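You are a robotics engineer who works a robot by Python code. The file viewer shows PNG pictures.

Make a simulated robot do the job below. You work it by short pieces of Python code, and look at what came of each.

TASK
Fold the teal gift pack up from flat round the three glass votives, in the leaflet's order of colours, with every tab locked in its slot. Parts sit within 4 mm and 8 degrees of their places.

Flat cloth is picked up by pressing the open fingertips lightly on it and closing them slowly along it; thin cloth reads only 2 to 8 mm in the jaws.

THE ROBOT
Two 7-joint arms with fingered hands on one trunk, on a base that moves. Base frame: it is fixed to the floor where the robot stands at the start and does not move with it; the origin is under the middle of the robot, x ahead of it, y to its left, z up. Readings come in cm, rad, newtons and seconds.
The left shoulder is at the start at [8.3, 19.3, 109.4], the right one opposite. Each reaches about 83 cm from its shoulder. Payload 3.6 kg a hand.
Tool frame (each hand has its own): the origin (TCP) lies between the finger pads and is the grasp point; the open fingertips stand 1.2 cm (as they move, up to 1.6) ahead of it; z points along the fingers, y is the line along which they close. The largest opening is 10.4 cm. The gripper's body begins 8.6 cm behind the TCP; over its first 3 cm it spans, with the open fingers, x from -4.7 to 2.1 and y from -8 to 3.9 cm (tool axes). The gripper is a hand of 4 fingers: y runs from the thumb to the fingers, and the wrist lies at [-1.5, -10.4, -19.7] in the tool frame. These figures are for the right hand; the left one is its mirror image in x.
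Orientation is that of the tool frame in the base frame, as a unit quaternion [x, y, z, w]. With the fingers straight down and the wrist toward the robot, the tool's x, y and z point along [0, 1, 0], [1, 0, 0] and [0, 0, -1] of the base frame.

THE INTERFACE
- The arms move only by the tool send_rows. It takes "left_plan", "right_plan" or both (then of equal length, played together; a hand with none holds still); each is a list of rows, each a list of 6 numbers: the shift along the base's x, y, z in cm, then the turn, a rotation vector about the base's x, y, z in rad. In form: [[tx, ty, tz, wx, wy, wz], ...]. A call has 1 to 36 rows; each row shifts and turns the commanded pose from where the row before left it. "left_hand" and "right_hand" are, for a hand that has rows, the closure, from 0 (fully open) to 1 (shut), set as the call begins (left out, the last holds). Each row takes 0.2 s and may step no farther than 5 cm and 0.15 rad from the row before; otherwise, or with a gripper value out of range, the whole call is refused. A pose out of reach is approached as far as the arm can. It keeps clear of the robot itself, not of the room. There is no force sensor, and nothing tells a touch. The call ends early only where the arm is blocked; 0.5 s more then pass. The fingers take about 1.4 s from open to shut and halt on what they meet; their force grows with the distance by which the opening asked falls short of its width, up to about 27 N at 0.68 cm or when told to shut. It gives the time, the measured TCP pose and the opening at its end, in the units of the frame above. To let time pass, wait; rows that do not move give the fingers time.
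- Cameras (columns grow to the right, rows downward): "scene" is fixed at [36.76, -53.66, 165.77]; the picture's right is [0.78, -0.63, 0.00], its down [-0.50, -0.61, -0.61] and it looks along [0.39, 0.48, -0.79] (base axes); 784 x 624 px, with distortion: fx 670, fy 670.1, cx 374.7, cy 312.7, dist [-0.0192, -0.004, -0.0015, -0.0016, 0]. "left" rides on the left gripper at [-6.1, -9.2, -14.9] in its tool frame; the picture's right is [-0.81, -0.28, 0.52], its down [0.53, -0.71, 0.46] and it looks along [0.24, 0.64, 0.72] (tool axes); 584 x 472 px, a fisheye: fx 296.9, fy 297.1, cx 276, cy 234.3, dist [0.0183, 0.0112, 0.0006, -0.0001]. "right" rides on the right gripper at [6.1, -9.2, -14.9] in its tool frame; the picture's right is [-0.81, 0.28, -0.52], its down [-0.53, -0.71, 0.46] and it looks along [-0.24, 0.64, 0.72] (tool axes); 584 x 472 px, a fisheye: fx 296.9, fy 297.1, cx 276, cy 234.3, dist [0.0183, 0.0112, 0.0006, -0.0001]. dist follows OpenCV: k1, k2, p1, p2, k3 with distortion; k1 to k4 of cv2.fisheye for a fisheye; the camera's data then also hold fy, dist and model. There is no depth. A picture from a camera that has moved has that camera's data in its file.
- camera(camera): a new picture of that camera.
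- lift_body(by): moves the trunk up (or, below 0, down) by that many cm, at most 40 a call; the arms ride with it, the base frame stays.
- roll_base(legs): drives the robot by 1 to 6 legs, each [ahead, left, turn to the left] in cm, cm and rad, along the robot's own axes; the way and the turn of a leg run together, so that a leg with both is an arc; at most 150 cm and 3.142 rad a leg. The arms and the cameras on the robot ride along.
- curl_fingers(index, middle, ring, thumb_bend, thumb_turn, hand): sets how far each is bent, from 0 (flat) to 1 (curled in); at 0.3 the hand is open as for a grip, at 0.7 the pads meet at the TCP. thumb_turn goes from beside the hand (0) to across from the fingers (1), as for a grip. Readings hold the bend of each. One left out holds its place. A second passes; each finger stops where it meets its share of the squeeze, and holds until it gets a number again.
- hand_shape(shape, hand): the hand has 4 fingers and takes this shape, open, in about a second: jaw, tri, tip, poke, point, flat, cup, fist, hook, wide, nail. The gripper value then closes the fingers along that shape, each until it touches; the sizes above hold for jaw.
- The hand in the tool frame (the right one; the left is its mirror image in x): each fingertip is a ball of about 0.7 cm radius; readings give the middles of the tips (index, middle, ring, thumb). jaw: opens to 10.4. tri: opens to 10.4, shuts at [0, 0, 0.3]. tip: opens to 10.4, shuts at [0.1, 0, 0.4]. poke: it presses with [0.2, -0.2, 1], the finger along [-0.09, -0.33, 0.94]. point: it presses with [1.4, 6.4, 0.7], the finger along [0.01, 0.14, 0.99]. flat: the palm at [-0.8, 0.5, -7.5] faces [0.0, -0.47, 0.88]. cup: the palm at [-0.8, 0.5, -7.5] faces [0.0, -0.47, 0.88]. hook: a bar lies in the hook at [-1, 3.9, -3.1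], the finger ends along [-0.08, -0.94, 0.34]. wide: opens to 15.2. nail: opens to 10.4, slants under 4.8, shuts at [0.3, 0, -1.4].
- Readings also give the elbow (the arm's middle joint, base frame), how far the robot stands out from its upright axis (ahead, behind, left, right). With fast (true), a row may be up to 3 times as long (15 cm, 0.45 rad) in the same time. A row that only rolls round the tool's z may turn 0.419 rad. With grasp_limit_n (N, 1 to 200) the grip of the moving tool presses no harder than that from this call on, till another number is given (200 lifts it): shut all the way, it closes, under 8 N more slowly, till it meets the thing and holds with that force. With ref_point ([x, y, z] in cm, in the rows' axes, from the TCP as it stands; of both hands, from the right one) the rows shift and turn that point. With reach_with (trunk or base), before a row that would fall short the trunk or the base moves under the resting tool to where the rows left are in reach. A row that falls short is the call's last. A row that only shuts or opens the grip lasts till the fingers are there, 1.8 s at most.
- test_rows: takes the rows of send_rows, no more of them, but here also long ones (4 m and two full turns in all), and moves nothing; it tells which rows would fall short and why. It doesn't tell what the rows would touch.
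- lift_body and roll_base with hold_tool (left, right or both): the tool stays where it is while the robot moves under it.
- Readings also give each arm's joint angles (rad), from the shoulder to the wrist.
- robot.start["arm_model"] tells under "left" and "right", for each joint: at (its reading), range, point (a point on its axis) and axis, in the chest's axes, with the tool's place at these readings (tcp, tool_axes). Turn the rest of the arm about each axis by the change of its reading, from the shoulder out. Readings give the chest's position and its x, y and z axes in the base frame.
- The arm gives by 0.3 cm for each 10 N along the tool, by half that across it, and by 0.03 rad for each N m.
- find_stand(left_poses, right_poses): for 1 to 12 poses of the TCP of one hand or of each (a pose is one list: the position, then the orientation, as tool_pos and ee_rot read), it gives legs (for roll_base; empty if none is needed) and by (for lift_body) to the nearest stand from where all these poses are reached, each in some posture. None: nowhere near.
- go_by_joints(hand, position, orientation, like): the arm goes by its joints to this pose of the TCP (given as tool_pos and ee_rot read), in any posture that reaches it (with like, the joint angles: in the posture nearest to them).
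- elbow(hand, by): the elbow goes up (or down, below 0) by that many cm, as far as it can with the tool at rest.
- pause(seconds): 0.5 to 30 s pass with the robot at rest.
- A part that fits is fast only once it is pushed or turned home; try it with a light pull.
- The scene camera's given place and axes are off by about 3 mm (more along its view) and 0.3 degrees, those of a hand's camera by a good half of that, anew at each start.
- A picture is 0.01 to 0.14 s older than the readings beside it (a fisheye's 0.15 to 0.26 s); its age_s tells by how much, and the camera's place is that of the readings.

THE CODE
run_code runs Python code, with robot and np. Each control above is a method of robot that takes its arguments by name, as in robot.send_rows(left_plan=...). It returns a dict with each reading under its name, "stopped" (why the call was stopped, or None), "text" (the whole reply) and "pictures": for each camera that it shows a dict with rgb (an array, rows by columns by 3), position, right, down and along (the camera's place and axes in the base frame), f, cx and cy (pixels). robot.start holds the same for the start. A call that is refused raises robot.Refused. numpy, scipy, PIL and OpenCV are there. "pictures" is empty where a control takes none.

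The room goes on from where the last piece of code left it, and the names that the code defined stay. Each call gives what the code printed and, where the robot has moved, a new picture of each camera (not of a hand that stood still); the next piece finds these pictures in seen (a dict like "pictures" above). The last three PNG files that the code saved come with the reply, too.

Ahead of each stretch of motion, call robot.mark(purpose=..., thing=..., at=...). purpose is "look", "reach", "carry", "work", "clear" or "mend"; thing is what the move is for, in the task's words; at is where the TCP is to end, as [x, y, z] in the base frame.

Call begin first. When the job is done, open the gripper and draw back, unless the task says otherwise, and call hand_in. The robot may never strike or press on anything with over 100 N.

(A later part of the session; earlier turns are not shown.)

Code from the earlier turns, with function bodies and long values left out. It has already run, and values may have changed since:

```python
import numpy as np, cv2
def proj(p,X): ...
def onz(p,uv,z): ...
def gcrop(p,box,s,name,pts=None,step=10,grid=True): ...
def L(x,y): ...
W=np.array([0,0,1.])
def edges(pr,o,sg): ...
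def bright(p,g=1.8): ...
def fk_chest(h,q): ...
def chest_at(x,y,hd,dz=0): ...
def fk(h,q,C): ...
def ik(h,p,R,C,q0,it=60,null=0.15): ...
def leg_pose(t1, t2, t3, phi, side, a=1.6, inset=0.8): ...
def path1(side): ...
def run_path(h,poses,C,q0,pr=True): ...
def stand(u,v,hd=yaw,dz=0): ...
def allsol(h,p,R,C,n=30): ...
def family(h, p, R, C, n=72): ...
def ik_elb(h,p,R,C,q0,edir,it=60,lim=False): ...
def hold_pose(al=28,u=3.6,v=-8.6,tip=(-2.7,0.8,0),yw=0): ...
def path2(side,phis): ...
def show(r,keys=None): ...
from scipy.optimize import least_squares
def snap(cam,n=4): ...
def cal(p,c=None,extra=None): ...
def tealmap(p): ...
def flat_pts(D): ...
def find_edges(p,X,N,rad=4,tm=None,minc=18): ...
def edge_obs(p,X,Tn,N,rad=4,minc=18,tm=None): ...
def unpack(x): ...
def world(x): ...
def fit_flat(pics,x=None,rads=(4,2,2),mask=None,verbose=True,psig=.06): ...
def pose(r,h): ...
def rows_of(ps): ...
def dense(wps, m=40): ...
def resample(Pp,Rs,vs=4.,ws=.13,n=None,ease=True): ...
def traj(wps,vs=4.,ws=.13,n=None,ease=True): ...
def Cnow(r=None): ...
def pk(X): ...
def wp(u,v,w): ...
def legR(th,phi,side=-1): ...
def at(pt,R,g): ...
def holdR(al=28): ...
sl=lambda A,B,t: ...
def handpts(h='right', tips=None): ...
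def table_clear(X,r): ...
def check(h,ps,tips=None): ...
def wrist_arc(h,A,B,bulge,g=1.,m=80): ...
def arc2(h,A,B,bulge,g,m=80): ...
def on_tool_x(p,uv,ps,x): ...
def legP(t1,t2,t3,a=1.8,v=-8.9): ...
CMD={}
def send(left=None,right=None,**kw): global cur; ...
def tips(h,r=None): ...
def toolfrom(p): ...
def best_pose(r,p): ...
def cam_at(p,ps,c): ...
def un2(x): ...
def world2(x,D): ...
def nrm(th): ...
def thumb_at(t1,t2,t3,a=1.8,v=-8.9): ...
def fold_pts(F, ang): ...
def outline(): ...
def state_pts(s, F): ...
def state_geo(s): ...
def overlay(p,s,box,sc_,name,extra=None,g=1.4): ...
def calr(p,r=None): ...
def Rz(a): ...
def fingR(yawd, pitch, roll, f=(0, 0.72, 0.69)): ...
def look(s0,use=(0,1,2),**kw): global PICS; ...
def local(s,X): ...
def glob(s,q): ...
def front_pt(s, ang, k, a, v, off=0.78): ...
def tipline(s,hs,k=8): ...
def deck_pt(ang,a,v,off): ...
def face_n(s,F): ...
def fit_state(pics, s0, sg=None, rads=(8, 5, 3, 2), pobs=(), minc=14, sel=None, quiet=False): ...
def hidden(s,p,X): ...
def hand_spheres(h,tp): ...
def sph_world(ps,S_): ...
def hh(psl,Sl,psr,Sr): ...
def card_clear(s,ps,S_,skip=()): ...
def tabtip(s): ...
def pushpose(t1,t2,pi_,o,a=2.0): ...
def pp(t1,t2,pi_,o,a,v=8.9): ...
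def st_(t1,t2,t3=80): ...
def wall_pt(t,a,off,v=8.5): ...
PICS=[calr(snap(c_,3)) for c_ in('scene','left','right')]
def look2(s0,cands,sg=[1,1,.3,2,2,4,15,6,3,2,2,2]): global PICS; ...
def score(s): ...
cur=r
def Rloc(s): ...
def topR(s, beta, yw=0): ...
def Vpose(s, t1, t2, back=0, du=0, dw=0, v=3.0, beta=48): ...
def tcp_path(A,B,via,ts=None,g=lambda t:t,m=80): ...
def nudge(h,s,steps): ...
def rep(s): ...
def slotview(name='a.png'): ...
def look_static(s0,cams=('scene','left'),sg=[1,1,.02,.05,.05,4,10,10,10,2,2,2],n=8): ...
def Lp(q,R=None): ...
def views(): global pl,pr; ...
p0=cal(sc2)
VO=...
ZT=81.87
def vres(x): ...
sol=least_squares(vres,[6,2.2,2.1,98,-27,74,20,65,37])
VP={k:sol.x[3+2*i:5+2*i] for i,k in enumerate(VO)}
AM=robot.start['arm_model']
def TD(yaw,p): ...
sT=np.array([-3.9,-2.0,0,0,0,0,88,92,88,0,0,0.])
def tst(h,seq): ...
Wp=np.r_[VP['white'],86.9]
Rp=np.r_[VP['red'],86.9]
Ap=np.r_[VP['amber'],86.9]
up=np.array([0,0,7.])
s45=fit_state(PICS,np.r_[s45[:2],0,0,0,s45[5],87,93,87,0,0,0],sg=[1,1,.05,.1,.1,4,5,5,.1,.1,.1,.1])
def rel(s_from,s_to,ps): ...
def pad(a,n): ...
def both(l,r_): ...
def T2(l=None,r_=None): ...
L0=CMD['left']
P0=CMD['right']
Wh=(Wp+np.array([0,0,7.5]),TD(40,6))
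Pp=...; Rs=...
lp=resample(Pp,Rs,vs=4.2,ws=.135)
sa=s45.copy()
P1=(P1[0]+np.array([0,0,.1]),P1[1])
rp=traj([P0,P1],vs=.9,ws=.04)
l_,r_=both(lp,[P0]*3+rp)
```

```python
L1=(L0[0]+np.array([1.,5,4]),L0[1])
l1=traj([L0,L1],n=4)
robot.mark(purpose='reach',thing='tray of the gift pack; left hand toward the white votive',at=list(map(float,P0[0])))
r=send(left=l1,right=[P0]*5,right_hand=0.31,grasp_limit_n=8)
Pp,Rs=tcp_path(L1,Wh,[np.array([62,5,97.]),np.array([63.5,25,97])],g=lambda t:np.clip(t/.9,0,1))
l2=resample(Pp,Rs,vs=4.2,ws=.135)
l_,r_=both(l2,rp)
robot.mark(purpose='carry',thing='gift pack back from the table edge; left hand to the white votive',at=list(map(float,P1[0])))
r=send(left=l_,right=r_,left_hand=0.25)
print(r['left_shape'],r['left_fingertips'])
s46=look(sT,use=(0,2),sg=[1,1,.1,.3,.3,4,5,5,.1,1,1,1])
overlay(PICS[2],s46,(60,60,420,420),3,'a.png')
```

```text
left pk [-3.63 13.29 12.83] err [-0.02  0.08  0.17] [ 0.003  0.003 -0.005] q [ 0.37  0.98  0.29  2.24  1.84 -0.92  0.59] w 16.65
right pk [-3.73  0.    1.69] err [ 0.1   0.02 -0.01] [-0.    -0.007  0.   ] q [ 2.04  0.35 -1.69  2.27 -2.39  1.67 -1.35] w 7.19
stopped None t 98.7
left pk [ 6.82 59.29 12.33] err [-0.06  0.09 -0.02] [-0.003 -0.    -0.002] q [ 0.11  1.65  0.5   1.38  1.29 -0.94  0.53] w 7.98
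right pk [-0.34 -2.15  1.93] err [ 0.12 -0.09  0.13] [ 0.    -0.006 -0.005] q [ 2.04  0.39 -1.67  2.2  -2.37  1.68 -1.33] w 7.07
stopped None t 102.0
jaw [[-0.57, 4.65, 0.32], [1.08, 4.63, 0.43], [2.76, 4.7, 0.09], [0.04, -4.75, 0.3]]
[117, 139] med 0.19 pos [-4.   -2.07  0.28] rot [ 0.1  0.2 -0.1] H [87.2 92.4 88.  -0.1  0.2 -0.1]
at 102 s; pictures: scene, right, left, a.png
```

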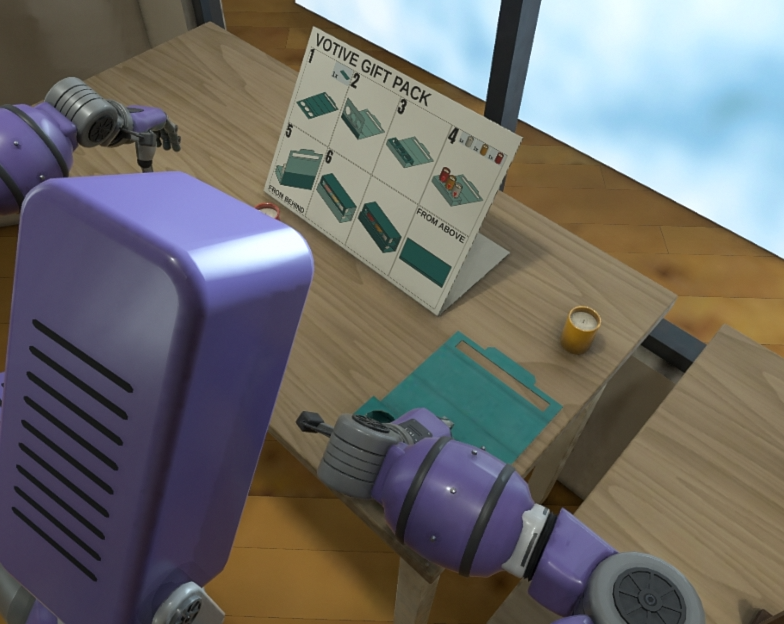

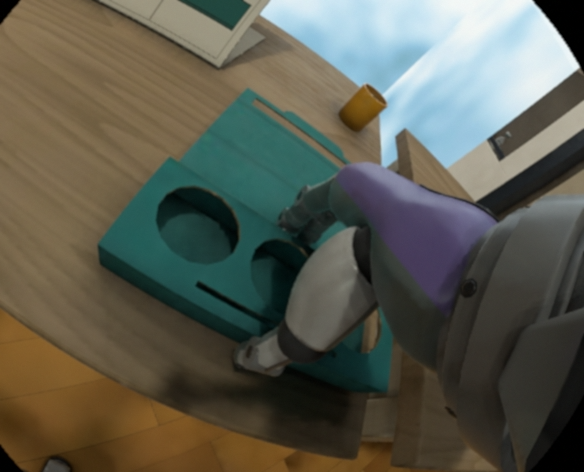

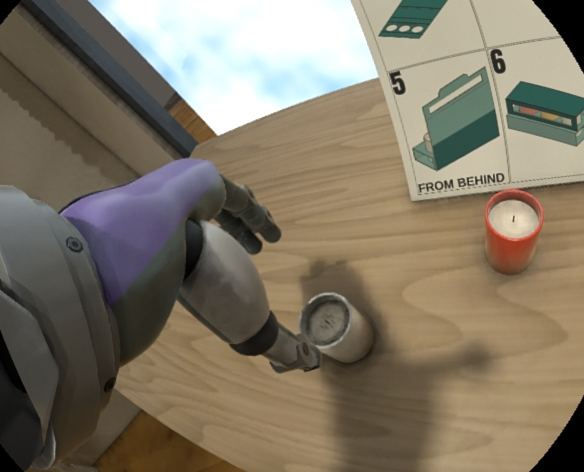

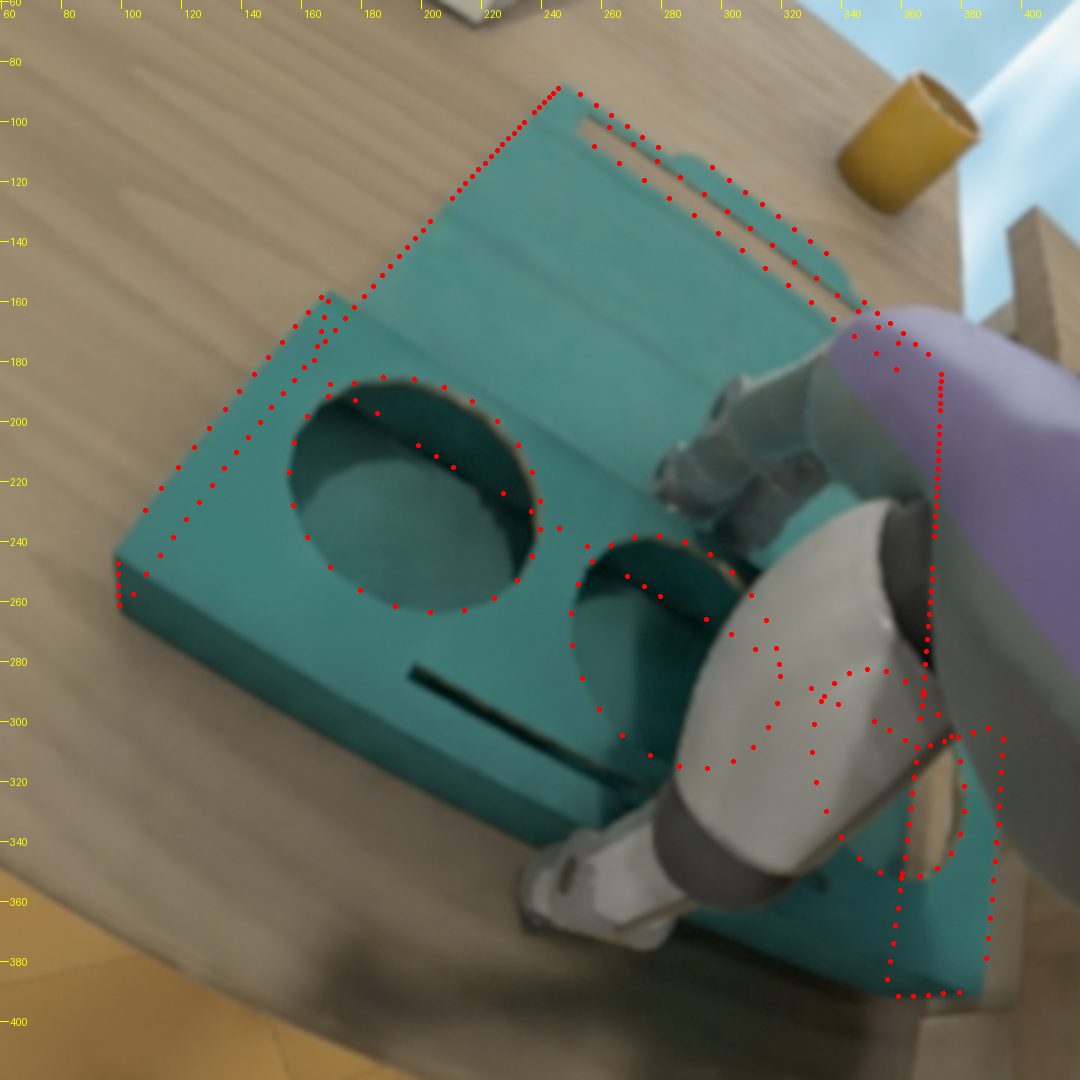

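```python
from scipy.ndimage import map_coordinates, gaussian_filter
def cyl_pts(p,c_,z0,h=6.04,r_=2.3,ax=None,n=36):
    # outline points (top rim, sides, near foot) of an upright cylinder as seen from p; returns points and a point inside for each
    ax=W if ax is None else ax; b=np.r_[c_[:2],z0]; d=p['position']-b; d-=d@ax*ax; D=np.linalg.norm(d); e1=d/D; e2=np.cross(ax,e1)
    a0=np.arccos(min(r_/D,1)); X=[];I=[];K=[]
    def P(a,z,rr): return b+rr*(np.cos(a)*e1+np.sin(a)*e2)+z*ax
    for a in np.linspace(a0,2*np.pi-a0,n//2): X.append(P(a,h,r_)); I.append(P(a,h,r_-.3)); K.append(0)
    for a in np.linspace(-a0,a0,n//3)[1:-1]: X.append(P(a,0,r_)); I.append(P(a,0,r_-.3)); K.append(1)
    for sg in(-1,1):
        for z in np.linspace(.5,h-.5,7): X.append(P(sg*a0,z,r_)); I.append(P(sg*a0,z,r_-.3)); K.append(2)
    return np.array(X),np.array(I),np.array(K)
def cyl_fit(pics,c0,z0,h=6.04,r_=2.3,free=(0,1),rads=(5,3,2),mask=None,name=None,ax=None):
    x=np.array([c0[0],c0[1],z0,h,r_],float); free=list(free)
    ims=[gaussian_filter(p['rgb'].astype(float),(.7,.7,0)) for p in pics]
    for rad in rads:
        obs=[]
        for p,im in zip(pics,ims):
            X,I,K=cyl_pts(p,x,x[2],x[3],x[4],ax); uv=proj(p,X); n=uv-proj(p,I); n/=np.linalg.norm(n,axis=1,keepdims=True)
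            t=np.arange(-rad,rad+.01,.25); S=uv[:,None]+n[:,None]*t[None,:,None]
            def g(dd): Q=S+n[:,None]*dd; return np.stack([map_coordinates(im[...,k],[Q[...,1],Q[...,0]],order=1) for k in range(3)],-1)
            G=np.linalg.norm(g(.75)-g(-.75),axis=-1); j=G.argmax(1); ok=(G.max(1)>8)&(j>0)&(j<len(t)-1)
            if mask is not None: ok&=mask(p,X,K,uv)
            obs.append((ok,uv+n*t[j][:,None],n))
        def res(f):
            y=x.copy(); y[free]=f
            return np.concatenate([np.sum((proj(p,cyl_pts(p,y,y[2],y[3],y[4],ax)[0])-o[1])*o[2],1)[o[0]] for p,o in zip(pics,obs)])
        sol=least_squares(res,x[free],loss='cauchy',f_scale=.7); x[free]=sol.x
    print(x.round(2),[int(o[0].sum()) for o in obs],'med',np.median(np.abs(sol.fun)).round(2))
    if name:
        p=pics[0]; X=cyl_pts(p,x,x[2],x[3],x[4],ax)[0]; uv=proj(p,X); b=(*(uv.min(0)-15).astype(int),*(uv.max(0)+15).astype(int)); gcrop(bright(p,1.3),b,800/max(b[2]-b[0],b[3]-b[1]),name,pts=X)
    return x
pl=calr(snap('left',6))
xw=cyl_fit([pl],VP['white'],ZT,free=(0,1,3,4),name='a.png'); xr=cyl_fit([pl],VP['red'],ZT,free=(0,1,3,4),name='b.png')
xa=cyl_fit([PICS[2],PICS[0]],VP['amber'],ZT,free=(0,1,3,4),name='c.png')
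xw2=cyl_fit([pl,p0],VP['white'],ZT,free=(0,1,2,3,4)); xr2=cyl_fit([pl,p0],VP['red'],ZT,free=(0,1,2,3,4))
```

```text
[64.49 34.93 81.87  5.6   2.36] [38] med 0.3
[74.38 21.08 81.87  6.71  2.13] [35] med 0.53
[ 98.59 -27.59  81.87   6.06   2.24] [33, 40] med 0.43
[64.54 35.   81.63  5.72  2.35] [39, 35] med 0.35
[74.61 21.04 81.62  6.11  2.21] [29, 37] med 0.42
at 102 s; pictures: a.png, b.png, c.png
```

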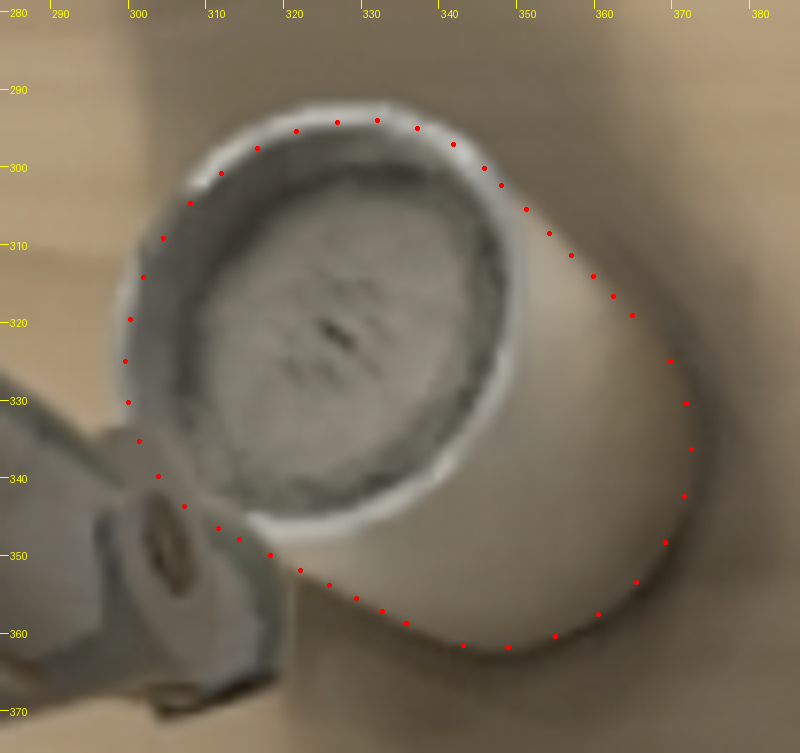

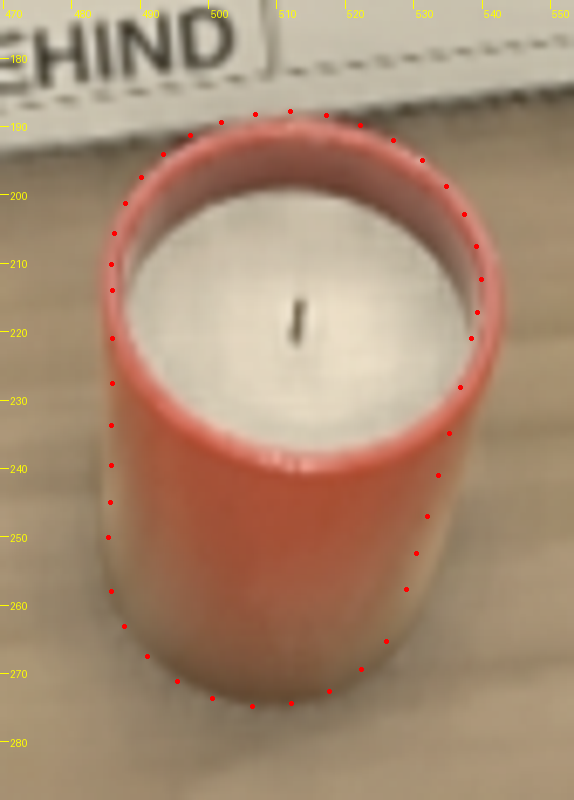

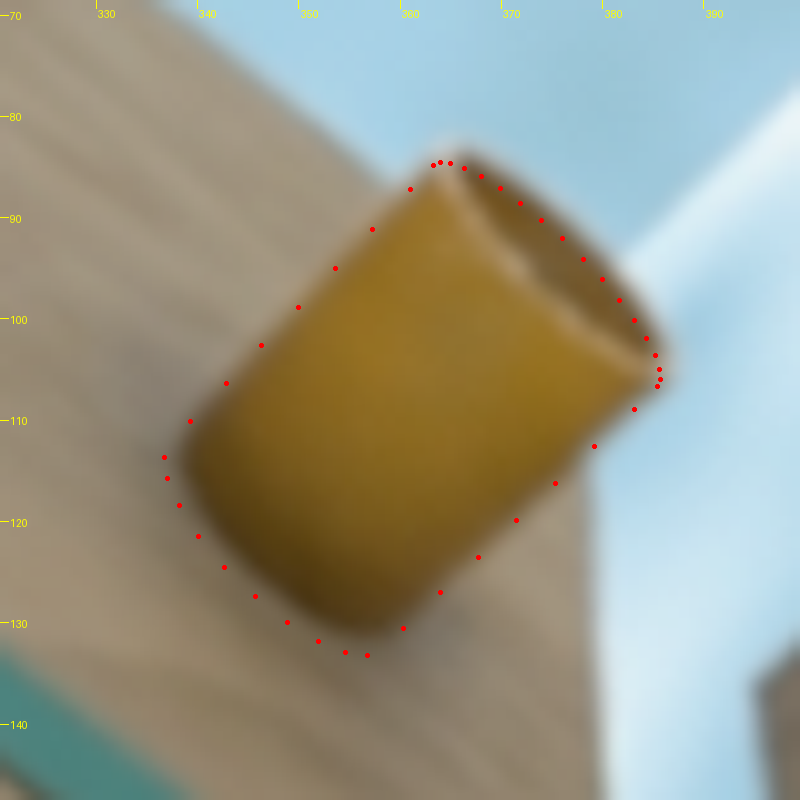

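```python
VP={'white':np.array([64.55,34.85]),'red':np.array([74.55,21.05]),'amber':np.array([98.7,-27.55])}
ZG=86.85
def gpose(k,R,gx): 
    p=np.r_[VP[k],ZG]; o=R@np.array([gx,0,.4]); return (p-np.r_[o[:2],0],R)
Wg=gpose('white',TD(40,4),.2)
Ag=gpose('amber',TD(20,4),0); Ah=(Ag[0]+np.array([0,0,7.]),Ag[1])
P0=CMD['right']
Pa=(P0[0]+np.array([0,0,-.15]),P0[1])
Pp,Rs=tcp_path(Pa,Ah,[P0[0]+np.array([0.1,0,3.5]),P0[0]+np.array([4,0,9]),np.array([88,-27.5,95.])],g=lambda t:np.clip((t-.15)/.8,0,1))
rp=[P0]+resample(Pp,Rs,vs=4.,ws=.12)
lp=traj([CMD['left'],Wg],vs=1.6)
l_,r_=both(lp,rp); T2(l_,r_); print(len(l_))
robot.mark(purpose='reach',thing='white votive (left hand), amber votive (right hand)',at=list(map(float,Ah[0])))
r=send(left=l_,right=r_,right_hand=0.16)
def rim_fit(pics,c0,z,r_=2.2,free=(0,1),rads=(4,2.5,1.5),name=None,amask=None):
    x=np.array([c0[0],c0[1],z,r_],float); free=list(free); a=np.linspace(0,2*np.pi,48,endpoint=False)
    def C(y,dr=0): return np.c_[y[0]+(y[3]+dr)*np.cos(a),y[1]+(y[3]+dr)*np.sin(a),np.full(len(a),y[2])]
    ims=[gaussian_filter(p['rgb'].astype(float).mean(2),.6) for p in pics]
    for rad in rads:
        obs=[]
        for p,im in zip(pics,ims):
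            uv=proj(p,C(x)); T_=np.roll(uv,-1,0)-np.roll(uv,1,0); n=np.c_[T_[:,1],-T_[:,0]]; n/=np.linalg.norm(n,axis=1,keepdims=True)
            t=np.arange(-rad,rad+.01,.2); S=uv[:,None]+n[:,None]*t[None,:,None]
            def g(dd): Q=S+n[:,None]*dd; return map_coordinates(im,[Q[...,1],Q[...,0]],order=1)
            G=np.minimum(g(0)-g(2.5),g(0)-g(-2.5)); j=G.argmax(1); ok=(G.max(1)>4)&(j>0)&(j<len(t)-1); obs.append((ok,uv+n*t[j][:,None],n))
        def res(f):
            y=x.copy(); y[free]=f; return np.concatenate([np.sum((proj(p,C(y))-o[1])*o[2],1)[o[0]] for p,o in zip(pics,obs)])
        sol=least_squares(res,x[free],loss='cauchy',f_scale=.5); x[free]=sol.x
    print(x.round(2),[int(o[0].sum()) for o in obs],'med',np.median(np.abs(sol.fun)).round(2))
    if name:
        p=pics[0]; uv=proj(p,C(x)); b=(*(uv.min(0)-25).astype(int),*(uv.max(0)+25).astype(int)); gcrop(bright(p,1.3),b,700/max(b[2]-b[0],b[3]-b[1]),name,pts=C(x))
    return x
pl0=pl; pl=calr(snap('left',6)); pr=calr(snap('right',6)); ps=calr(snap('scene',6))
rim_fit([pl,pl0,p0],VP['white'],87.9,free=(0,1,2,3),name='a.png'); rim_fit([pl,pl0,p0],VP['red'],87.9,free=(0,1,2,3)); rim_fit([pr,p0],VP['amber'],87.9,free=(0,1,2,3),name='b.png')
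s47=fit_state([ps],sT,sg=[1,1,.05,.1,.1,4,5,5,.1,1,1,1])
```

```text
every row is in reach
14
left pk [ 6.93 59.16  4.82] err [-0.03  0.01  0.02] [ 0.001 -0.001 -0.002] q [-0.08  1.71  0.4   1.35  1.33 -0.71  0.63] w 7.98
right pk [33.13 -6.87 11.9 ] err [ 0.06 -0.07  0.1 ] [ 0.001  0.004 -0.002] q [ 2.17  0.01 -1.39  0.44 -1.88  0.97 -2.9 ] w 8.65
stopped None t 105.0
[64.48 34.85 87.93  2.28] [3, 31, 36] med 0.3
[74.51 20.93 88.1   2.23] [10, 19, 9] med 0.29
[ 98.93 -27.43  87.78   2.28] [31, 32] med 0.12
[188] med 0.09 pos [-3.58 -2.08 -0.01] rot [ 0.  0. -0.] H [85.4 94.4 88.  -0.3  0.1  0. ]
at 105 s; pictures: scene, right, left, a.png, b.png
```

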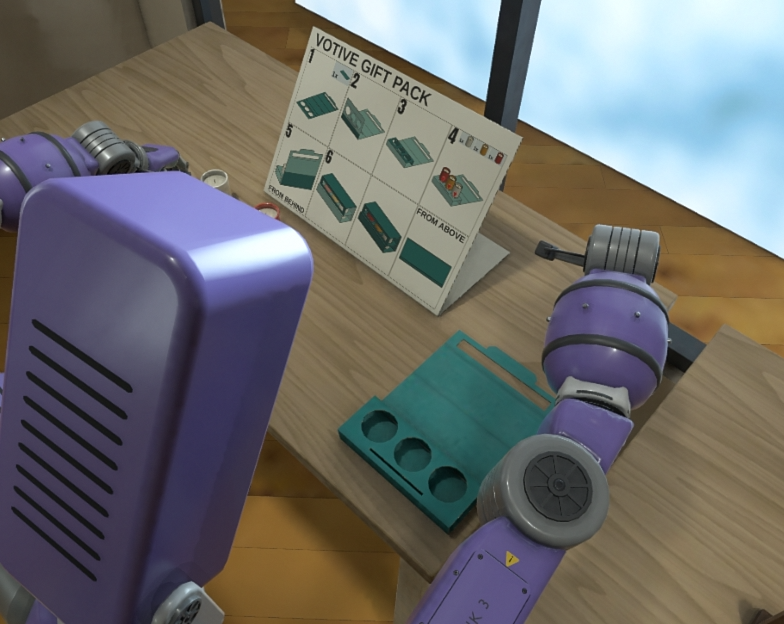

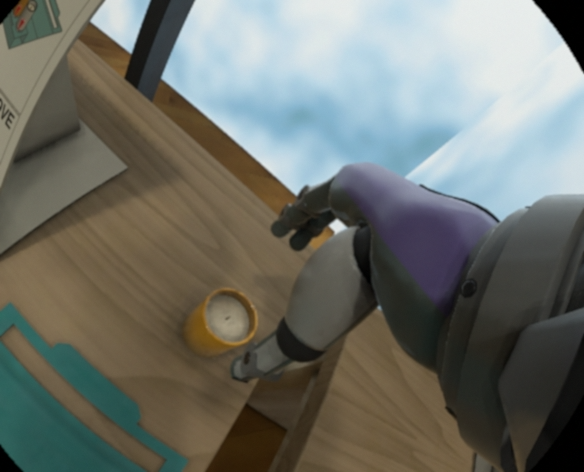

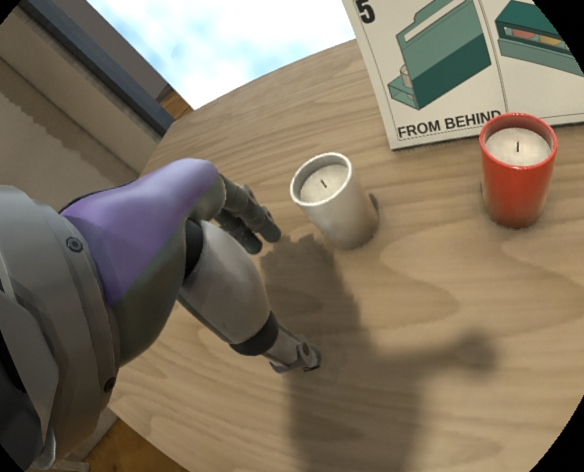

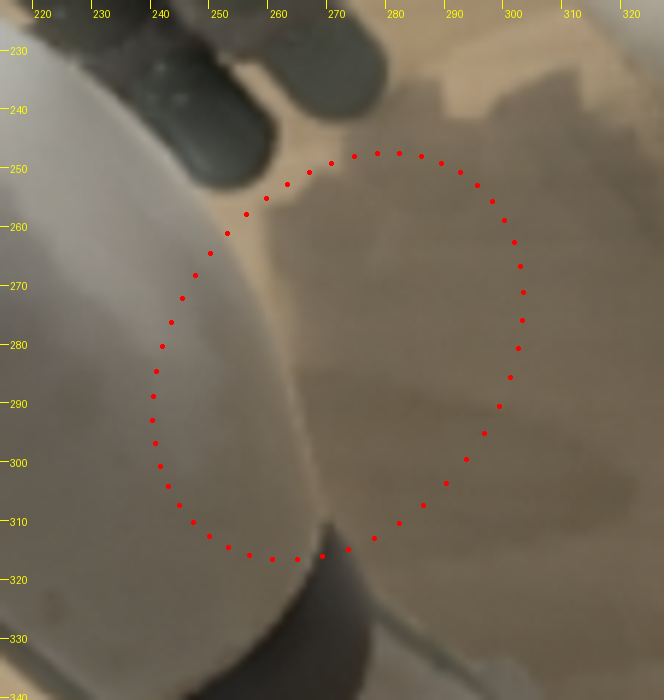

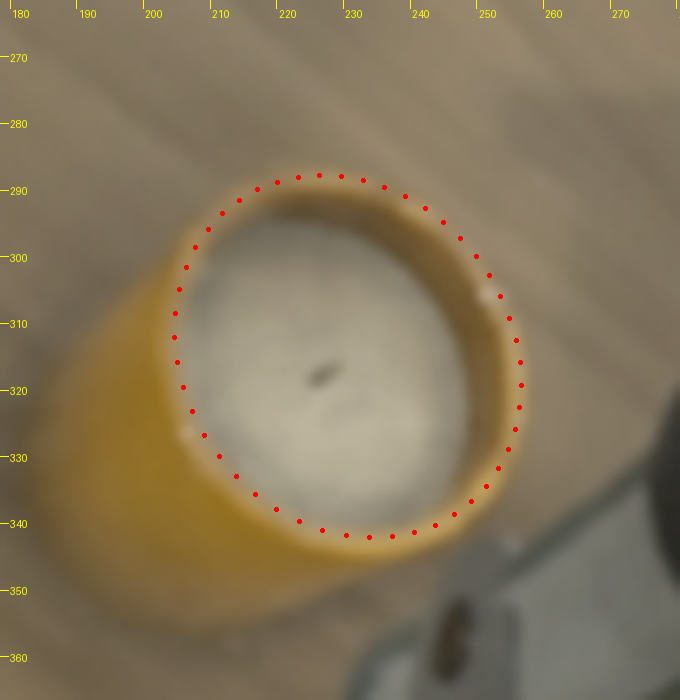

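```python
X=np.ravel(onz(pl,np.array([322.,179.]),87.9)); print(X, np.ravel(onz(ps,np.array([215.,178.]),87.9)))
xw=rim_fit([pl,ps],X,87.9,free=(0,1,2,3),name='a.png'); xw=rim_fit([pl,ps],xw,87.9,r_=2.27)
X=np.ravel(onz(pl,np.array([518.,141.]),87.9)); print(X)
xr=rim_fit([pl],X,87.9,r_=2.27,name='b.png')
gcrop(bright(ps,1.2),(150,120,310,240),6,'c.png')
print(pk(np.r_[xw[:2],82]),pk(np.r_[xr[:2],82]))
```

```text
[72.171 33.646 87.9  ] [72.516 33.651 87.9  ]
[72.37 33.95 87.9   2.26] [48, 37] med 0.14
[72.37 33.96 87.9   2.27] [48, 37] med 0.11
[74.282 20.919 87.9  ]
[74.76 20.9  87.9   2.27] [14] med 0.45
[14.523 57.482 -0.05 ] [15.29  44.232 -0.05 ]
at 105 s; pictures: a.png, b.png, c.png
```

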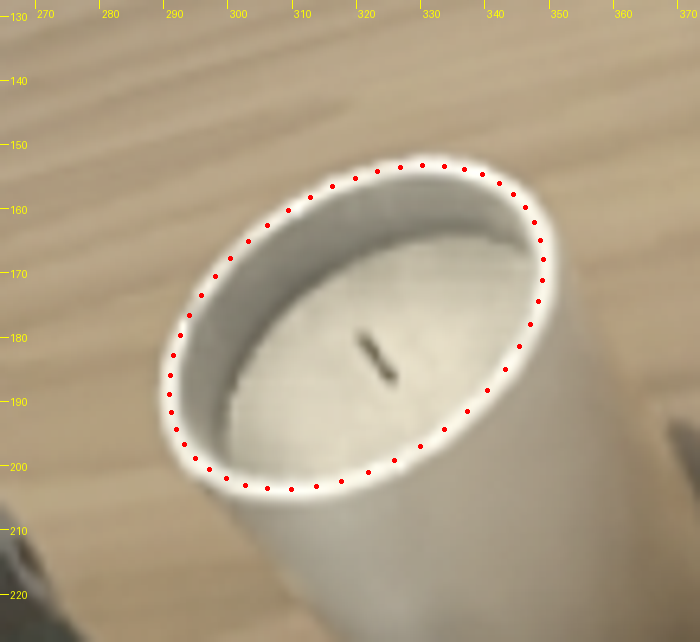

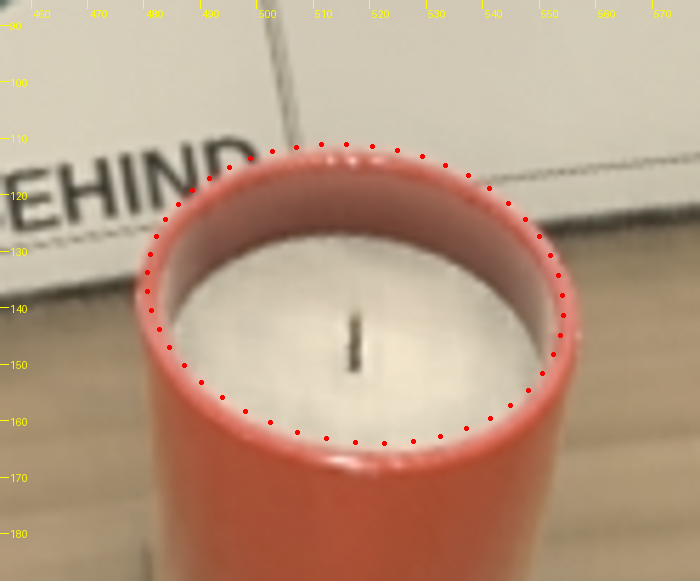

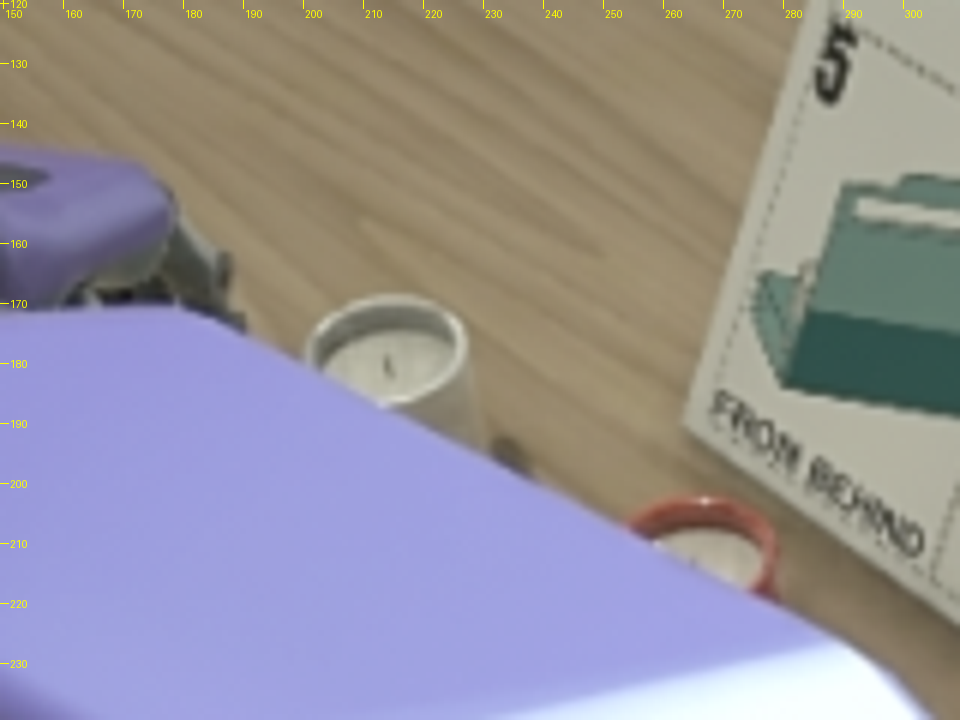

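```python
VP['white']=np.array([72.37,33.95]); VP['amber']=np.array([98.85,-27.47])
Wg=gpose('white',TD(40,4),.2); Ag=gpose('amber',TD(20,4),0)
L0=CMD['left']; u3=np.array([0,0,3.6])
lp=traj([L0,(L0[0]+u3*.85+np.array([.3,0,0]),L0[1]),((L0[0]+Wg[0])/2+u3*1.15,L0[1]),(Wg[0]+u3*.85-np.array([.2,0,0]),L0[1]),Wg],vs=1.9)
rp=traj([CMD['right'],Ag],vs=1.4)
l_,r_=both(lp,rp); T2(l_,r_); print(len(l_))
robot.mark(purpose='mend',thing='white votive at its new place (left hand), amber votive (right hand)',at=list(map(float,Wg[0])))
r=send(left=l_,right=r_)
pl=calr(snap('left',6)); pr=calr(snap('right',6))
xw=rim_fit([pl],VP['white'],87.9,r_=2.27,name='a.png'); xa=rim_fit([pr],VP['amber'],87.9,r_=2.27,name='b.png')
```

```text
every row is in reach
11
left pk [14.69 57.33  4.83] err [0.09 0.04 0.03] [ 0.001 -0.001 -0.002] q [-0.5   2.03  0.56  1.07  1.64 -0.56  0.6 ] w 7.98
right pk [33.44 -6.64  4.79] err [ 0.21  0.09 -0.01] [-0.001  0.001 -0.002] q [ 2.06 -0.04 -1.41  0.34 -1.89  0.84 -2.94] w 8.65
stopped None t 107.3
[72.25 33.87 87.9   2.27] [24] med 0.28
[ 98.67 -27.48  87.9    2.27] [17] med 0.28
at 107 s; pictures: scene, right, left, a.png, b.png
```

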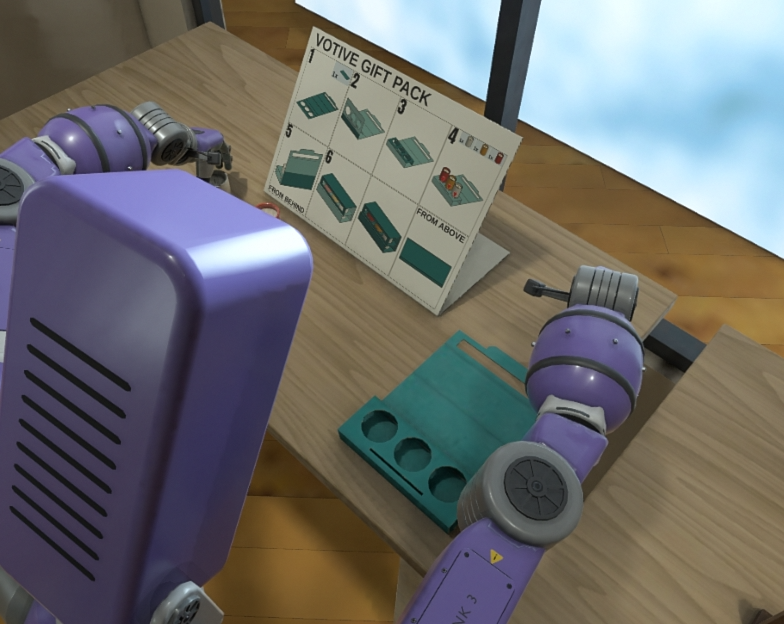

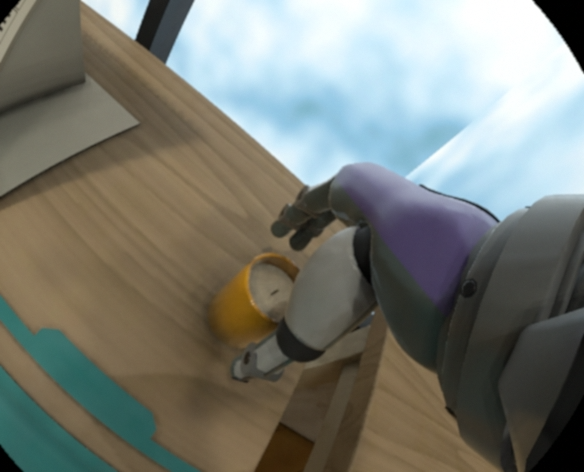

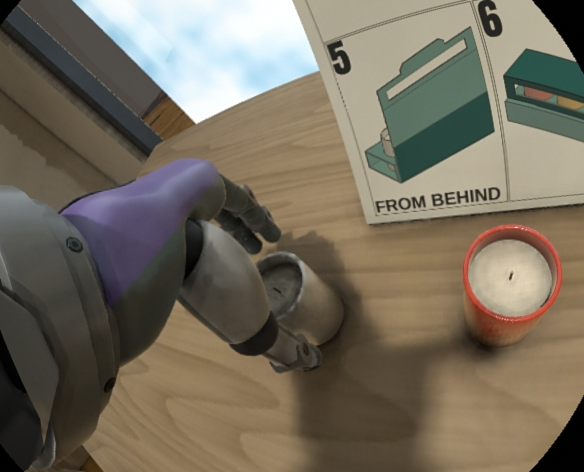

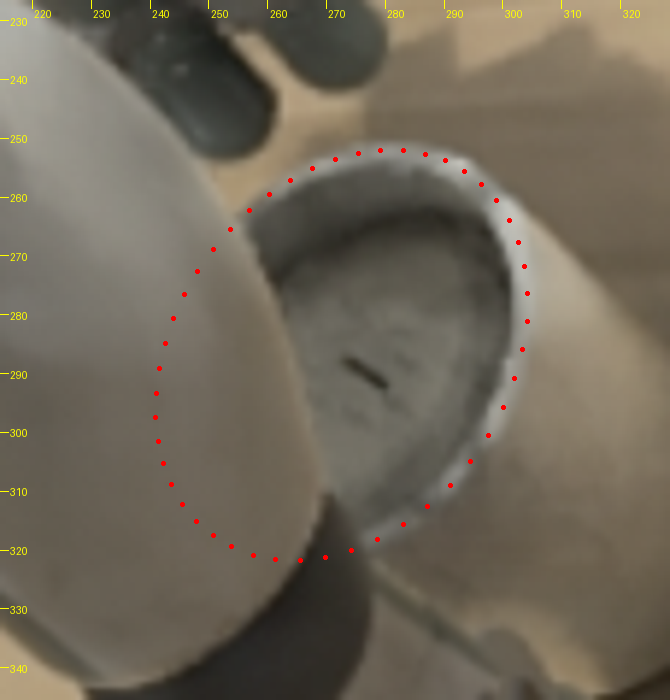

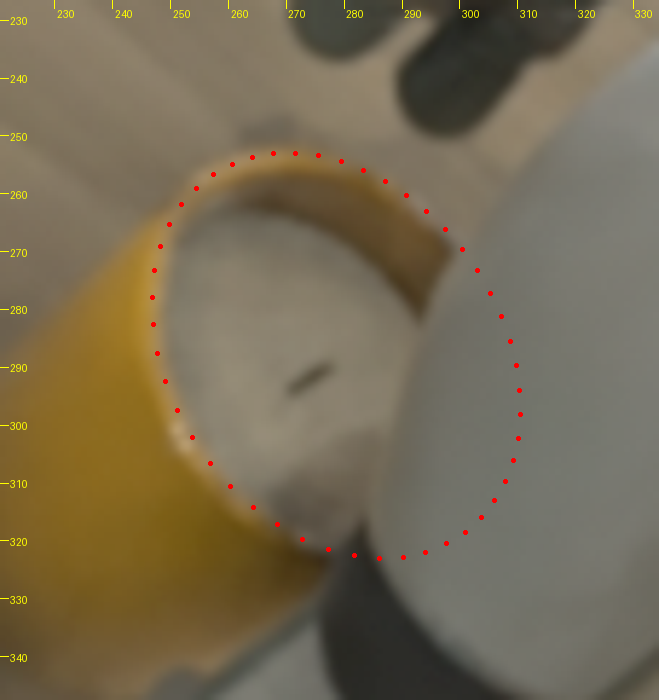

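```python
robot.mark(purpose='reach',thing='grip the white and amber votives',at=list(map(float,Wg[0])))
r=send(left=[CMD['left']]*2,right=[CMD['right']]*2,left_hand=0.66,right_hand=0.66,grasp_limit_n=15)
print(r['left_fingertips'],r['right_fingertips'],r['right_elbow'])
pl=calr(snap('left',6)); pr=calr(snap('right',6))
xw=rim_fit([pl],VP['white'],87.9,r_=2.27,name='a.png'); xa=rim_fit([pr],VP['amber'],87.9,r_=2.27,name='b.png')
def inhand(h,x):
    p,R=pose(cur,h); return (np.r_[x[:2],ZT]-p)@R, W@R
GW=inhand('left',xw); GA=inhand('right',xa); print(GW,GA)
sP=np.array([-3.75,-2.08,0,0,0,0,86.5,93.3,87,0,0,0.])
def holec(s,v): 
    q=local(s,state_pts(s,np.array([[-3.21-4.15,v]])))[0]; return q
def place(s,v,R,G,w,du=0,dv=0):
    q=holec(s,v); return at(glob(s,(q[0]+du,q[1]+dv,w)),R,G[0])
print(holec(sP,0))
L0=CMD['left']
for yw in (-5,-20):
    Wh=place(sP,-6.02,TD(yw,4),GW,4.4)
    Pp,Rs=tcp_path(L0,Wh,[L0[0]+np.array([-1.5,-.5,5]),L0[0]+np.array([-6,-8,8]),np.array([64,-15,94.5])],g=lambda t:np.clip((t-.08)/.85,0,1))
    lp=resample(Pp,Rs,vs=4.4,ws=.12); print(len(lp)); T2(lp+[place(sP,-6.02,TD(yw,4),GW,0)])
```

```text
left pk [14.69 57.36  4.83] err [0.09 0.07 0.03] [ 0.003  0.    -0.002] q [-0.5   2.03  0.56  1.07  1.64 -0.56  0.6 ] w 3.79
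right pk [33.44 -6.64  4.79] err [ 0.21  0.09 -0.01] [-0.001  0.001 -0.002] q [ 2.06 -0.04 -1.41  0.34 -1.89  0.84 -2.94] w 3.95
stopped None t 109.0
[[-0.6, 2.51, 0.4], [1.0, 2.51, 0.39], [2.72, 1.77, 0.03], [-0.03, -3.04, 0.24]] [[0.91, 2.68, 0.29], [-0.8, 2.69, 0.39], [-2.52, -0.64, -6.22], [0.03, -2.76, 0.29]] [61.89, -44.3, 107.15]
[72.47 34.14 87.9   2.27] [21] med 0.47
[ 99.14 -27.36  87.9    2.27] [17] med 0.33
(array([ 0.256, -0.249,  5.006]), array([ 0.003,  0.072, -0.997])) (array([-0.039, -0.228,  4.966]), array([-0.001,  0.069, -0.998]))
[3.954 0.    3.218]
20
left hand would fall short: row 17, 18, 19 (row 17: joint 2 at its end (1 is at the shoulder); short by 1.6 cm and 0.017 rad; another posture of the arm reaches the last pose; with reach_with the robot looks for a place from which the rows are in reach)
20
left hand would fall short: row 18, 19 (row 18: joint 2 at its end (1 is at the shoulder); short by 1.6 cm and 0.0 rad; another posture of the arm reaches the last pose; with reach_with the robot looks for a place from which the rows are in reach)
at 109 s; pictures: scene, right, left, a.png, b.png
```

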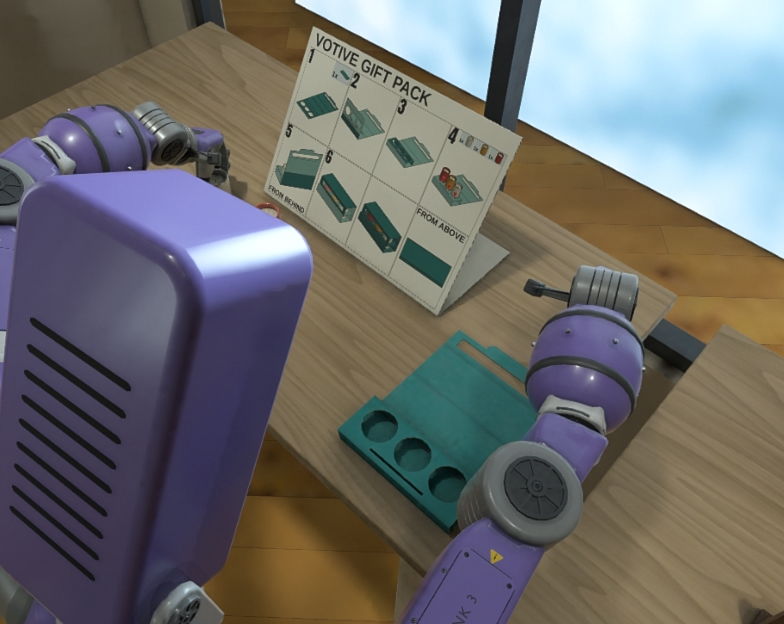

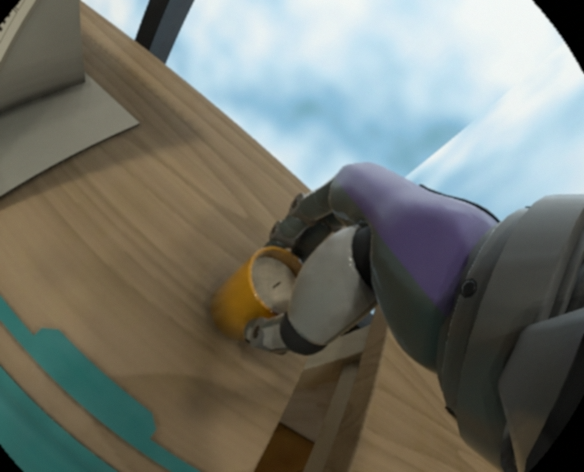

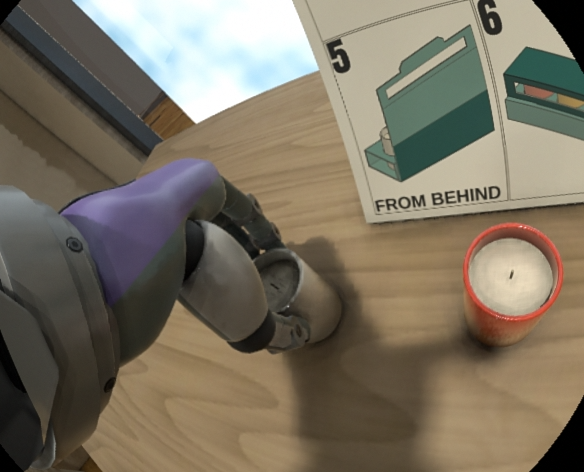

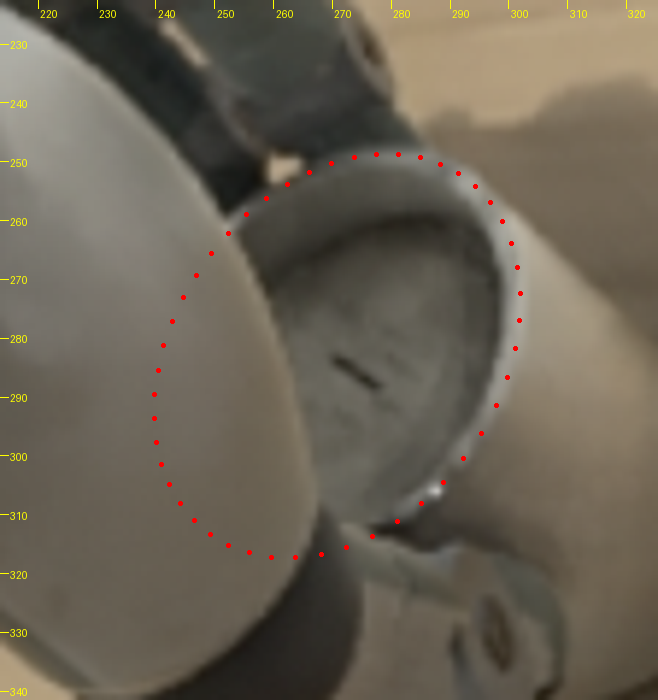

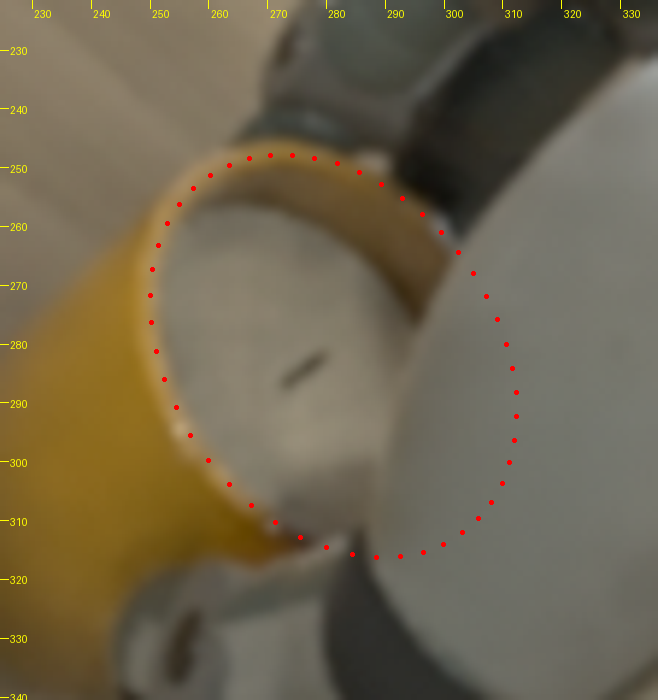

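```python
def carry(A,B,via,g0=.08,g1=.93,vs=4.4,ws=.12):
    Pp,Rs=tcp_path(A,B,[np.array(v,float) for v in via],g=lambda t:np.clip((t-g0)/(g1-g0),0,1)); return resample(Pp,Rs,vs=vs,ws=ws)
for yw in (-5,-20,10):
  Wh=place(sP,-6.02,TD(yw,4),GW,4.4)
  for via in ([L0[0]+[-2,0,3],[62,29,91],[59,10,92.5],[62,-15,92.5]],[L0[0]+[-2,0,2],[60,32,89.5],[56,15,91],[60,-12,92]],[L0[0]+[-2,-.5,2.5],[64,26,90],[62,5,91],[64,-15,92]]):
    lp=carry(L0,Wh,via); print(yw,len(lp),end=' '); T2(lp+[place(sP,-6.02,TD(yw,4),GW,0)])
print(cur['left_elbow'])
```

```text
-5 21 left hand would fall short: row 12, 13, 14, 15 (row 12: joint 4 at its end (1 is at the shoulder); short by 3.1 cm and 0.035 rad; another posture of the arm reaches the last pose; with reach_with the robot looks for a place from which the rows are in reach)
-5 22 left hand would fall short: row 11, 12, 13, 14, 15, 16, 17, 18, 19 (row 11: joint 4 at its end (1 is at the shoulder); short by 0.7 cm and 0.0 rad; another posture of the arm reaches the last pose; with reach_with the robot looks for a place from which the rows are in reach)
-5 20 left hand would fall short: row 17, 18, 19 (row 17: joint 2 at its end (1 is at the shoulder); short by 1.5 cm and 0.017 rad; another posture of the arm reaches the last pose; with reach_with the robot looks for a place from which the rows are in reach)
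-20 21 left hand would fall short: row 13, 15 (row 13: joint 4 at its end (1 is at the shoulder); short by 4.3 cm and 0.07 rad; another posture of the arm reaches the last pose; with reach_with the robot looks for a place from which the rows are in reach)
-20 22 left hand would fall short: row 12, 13, 14, 15, 16, 17 (row 12: joint 4 at its end (1 is at the shoulder); short by 2.1 cm and 0.035 rad; another posture of the arm reaches the last pose; with reach_with the robot looks for a place from which the rows are in reach)
-20 20 left hand would fall short: row 18, 19 (row 18: joint 2 at its end (1 is at the shoulder); short by 1.5 cm and 0.0 rad; another posture of the arm reaches the last pose; with reach_with the robot looks for a place from which the rows are in reach)
10 21 left hand would fall short: row 11, 12, 13, 14, 15 (row 11: joint 4 at its end (1 is at the shoulder); short by 1.1 cm and 0.0 rad; another posture of the arm reaches the last pose; with reach_with the robot looks for a place from which the rows are in reach)
10 22 left hand would fall short: row 11, 12, 13, 14, 15, 16, 17, 18, 19 (row 11: joint 4 at its end (1 is at the shoulder); short by 2.2 cm and 0.017 rad; another posture of the arm reaches the last pose; with reach_with the robot looks for a place from which the rows are in reach)
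10 20 left hand would fall short: row 16, 17, 18, 19 (row 16: joint 2 at its end (1 is at the shoulder); short by 0.8 cm and 0.0 rad; another posture of the arm reaches the last pose; with reach_with the robot looks for a place from which the rows are in reach)
[38.02, 15.05, 114.68]
at 109 s; pictures: scene
```

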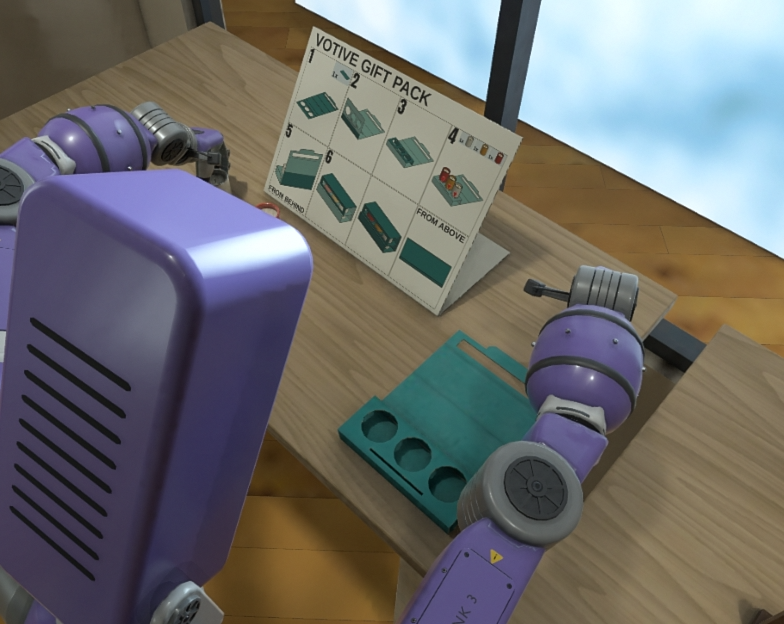

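```python
for yw in (-8,):
  Wh=place(sP,-6.02,TD(yw,4),GW,4.4)
  for via in ([L0[0]+[-2,0,3],[62,29,91],[60.5,14,92],[65.5,-3,92],[66.5,-18,92]],[L0[0]+[-2,0,3],[62,29,91],[59.5,15,92],[65,0,92],[66.5,-18,92]],[L0[0]+[-2,0,3],[62,29,91],[62,12,92],[65.5,-3,92],[66.5,-18,92]]):
    lp=carry(L0,Wh,via); print(yw,len(lp),end=' '); T2(lp+[place(sP,-6.02,TD(yw,4),GW,0)])
```

```text
-8 21 left hand would fall short: row 18, 19, 20 (row 18: joint 2 at its end (1 is at the shoulder); short by 1.1 cm and 0.017 rad; another posture of the arm reaches the last pose; with reach_with the robot looks for a place from which the rows are in reach)
-8 21 left hand would fall short: row 18, 19, 20 (row 18: joint 2 at its end (1 is at the shoulder); short by 1.1 cm and 0.017 rad; another posture of the arm reaches the last pose; with reach_with the robot looks for a place from which the rows are in reach)
-8 21 left hand would fall short: row 18, 19, 20 (row 18: joint 2 at its end (1 is at the shoulder); short by 1.1 cm and 0.017 rad; another posture of the arm reaches the last pose; with reach_with the robot looks for a place from which the rows are in reach)
at 109 s; pictures: scene
```

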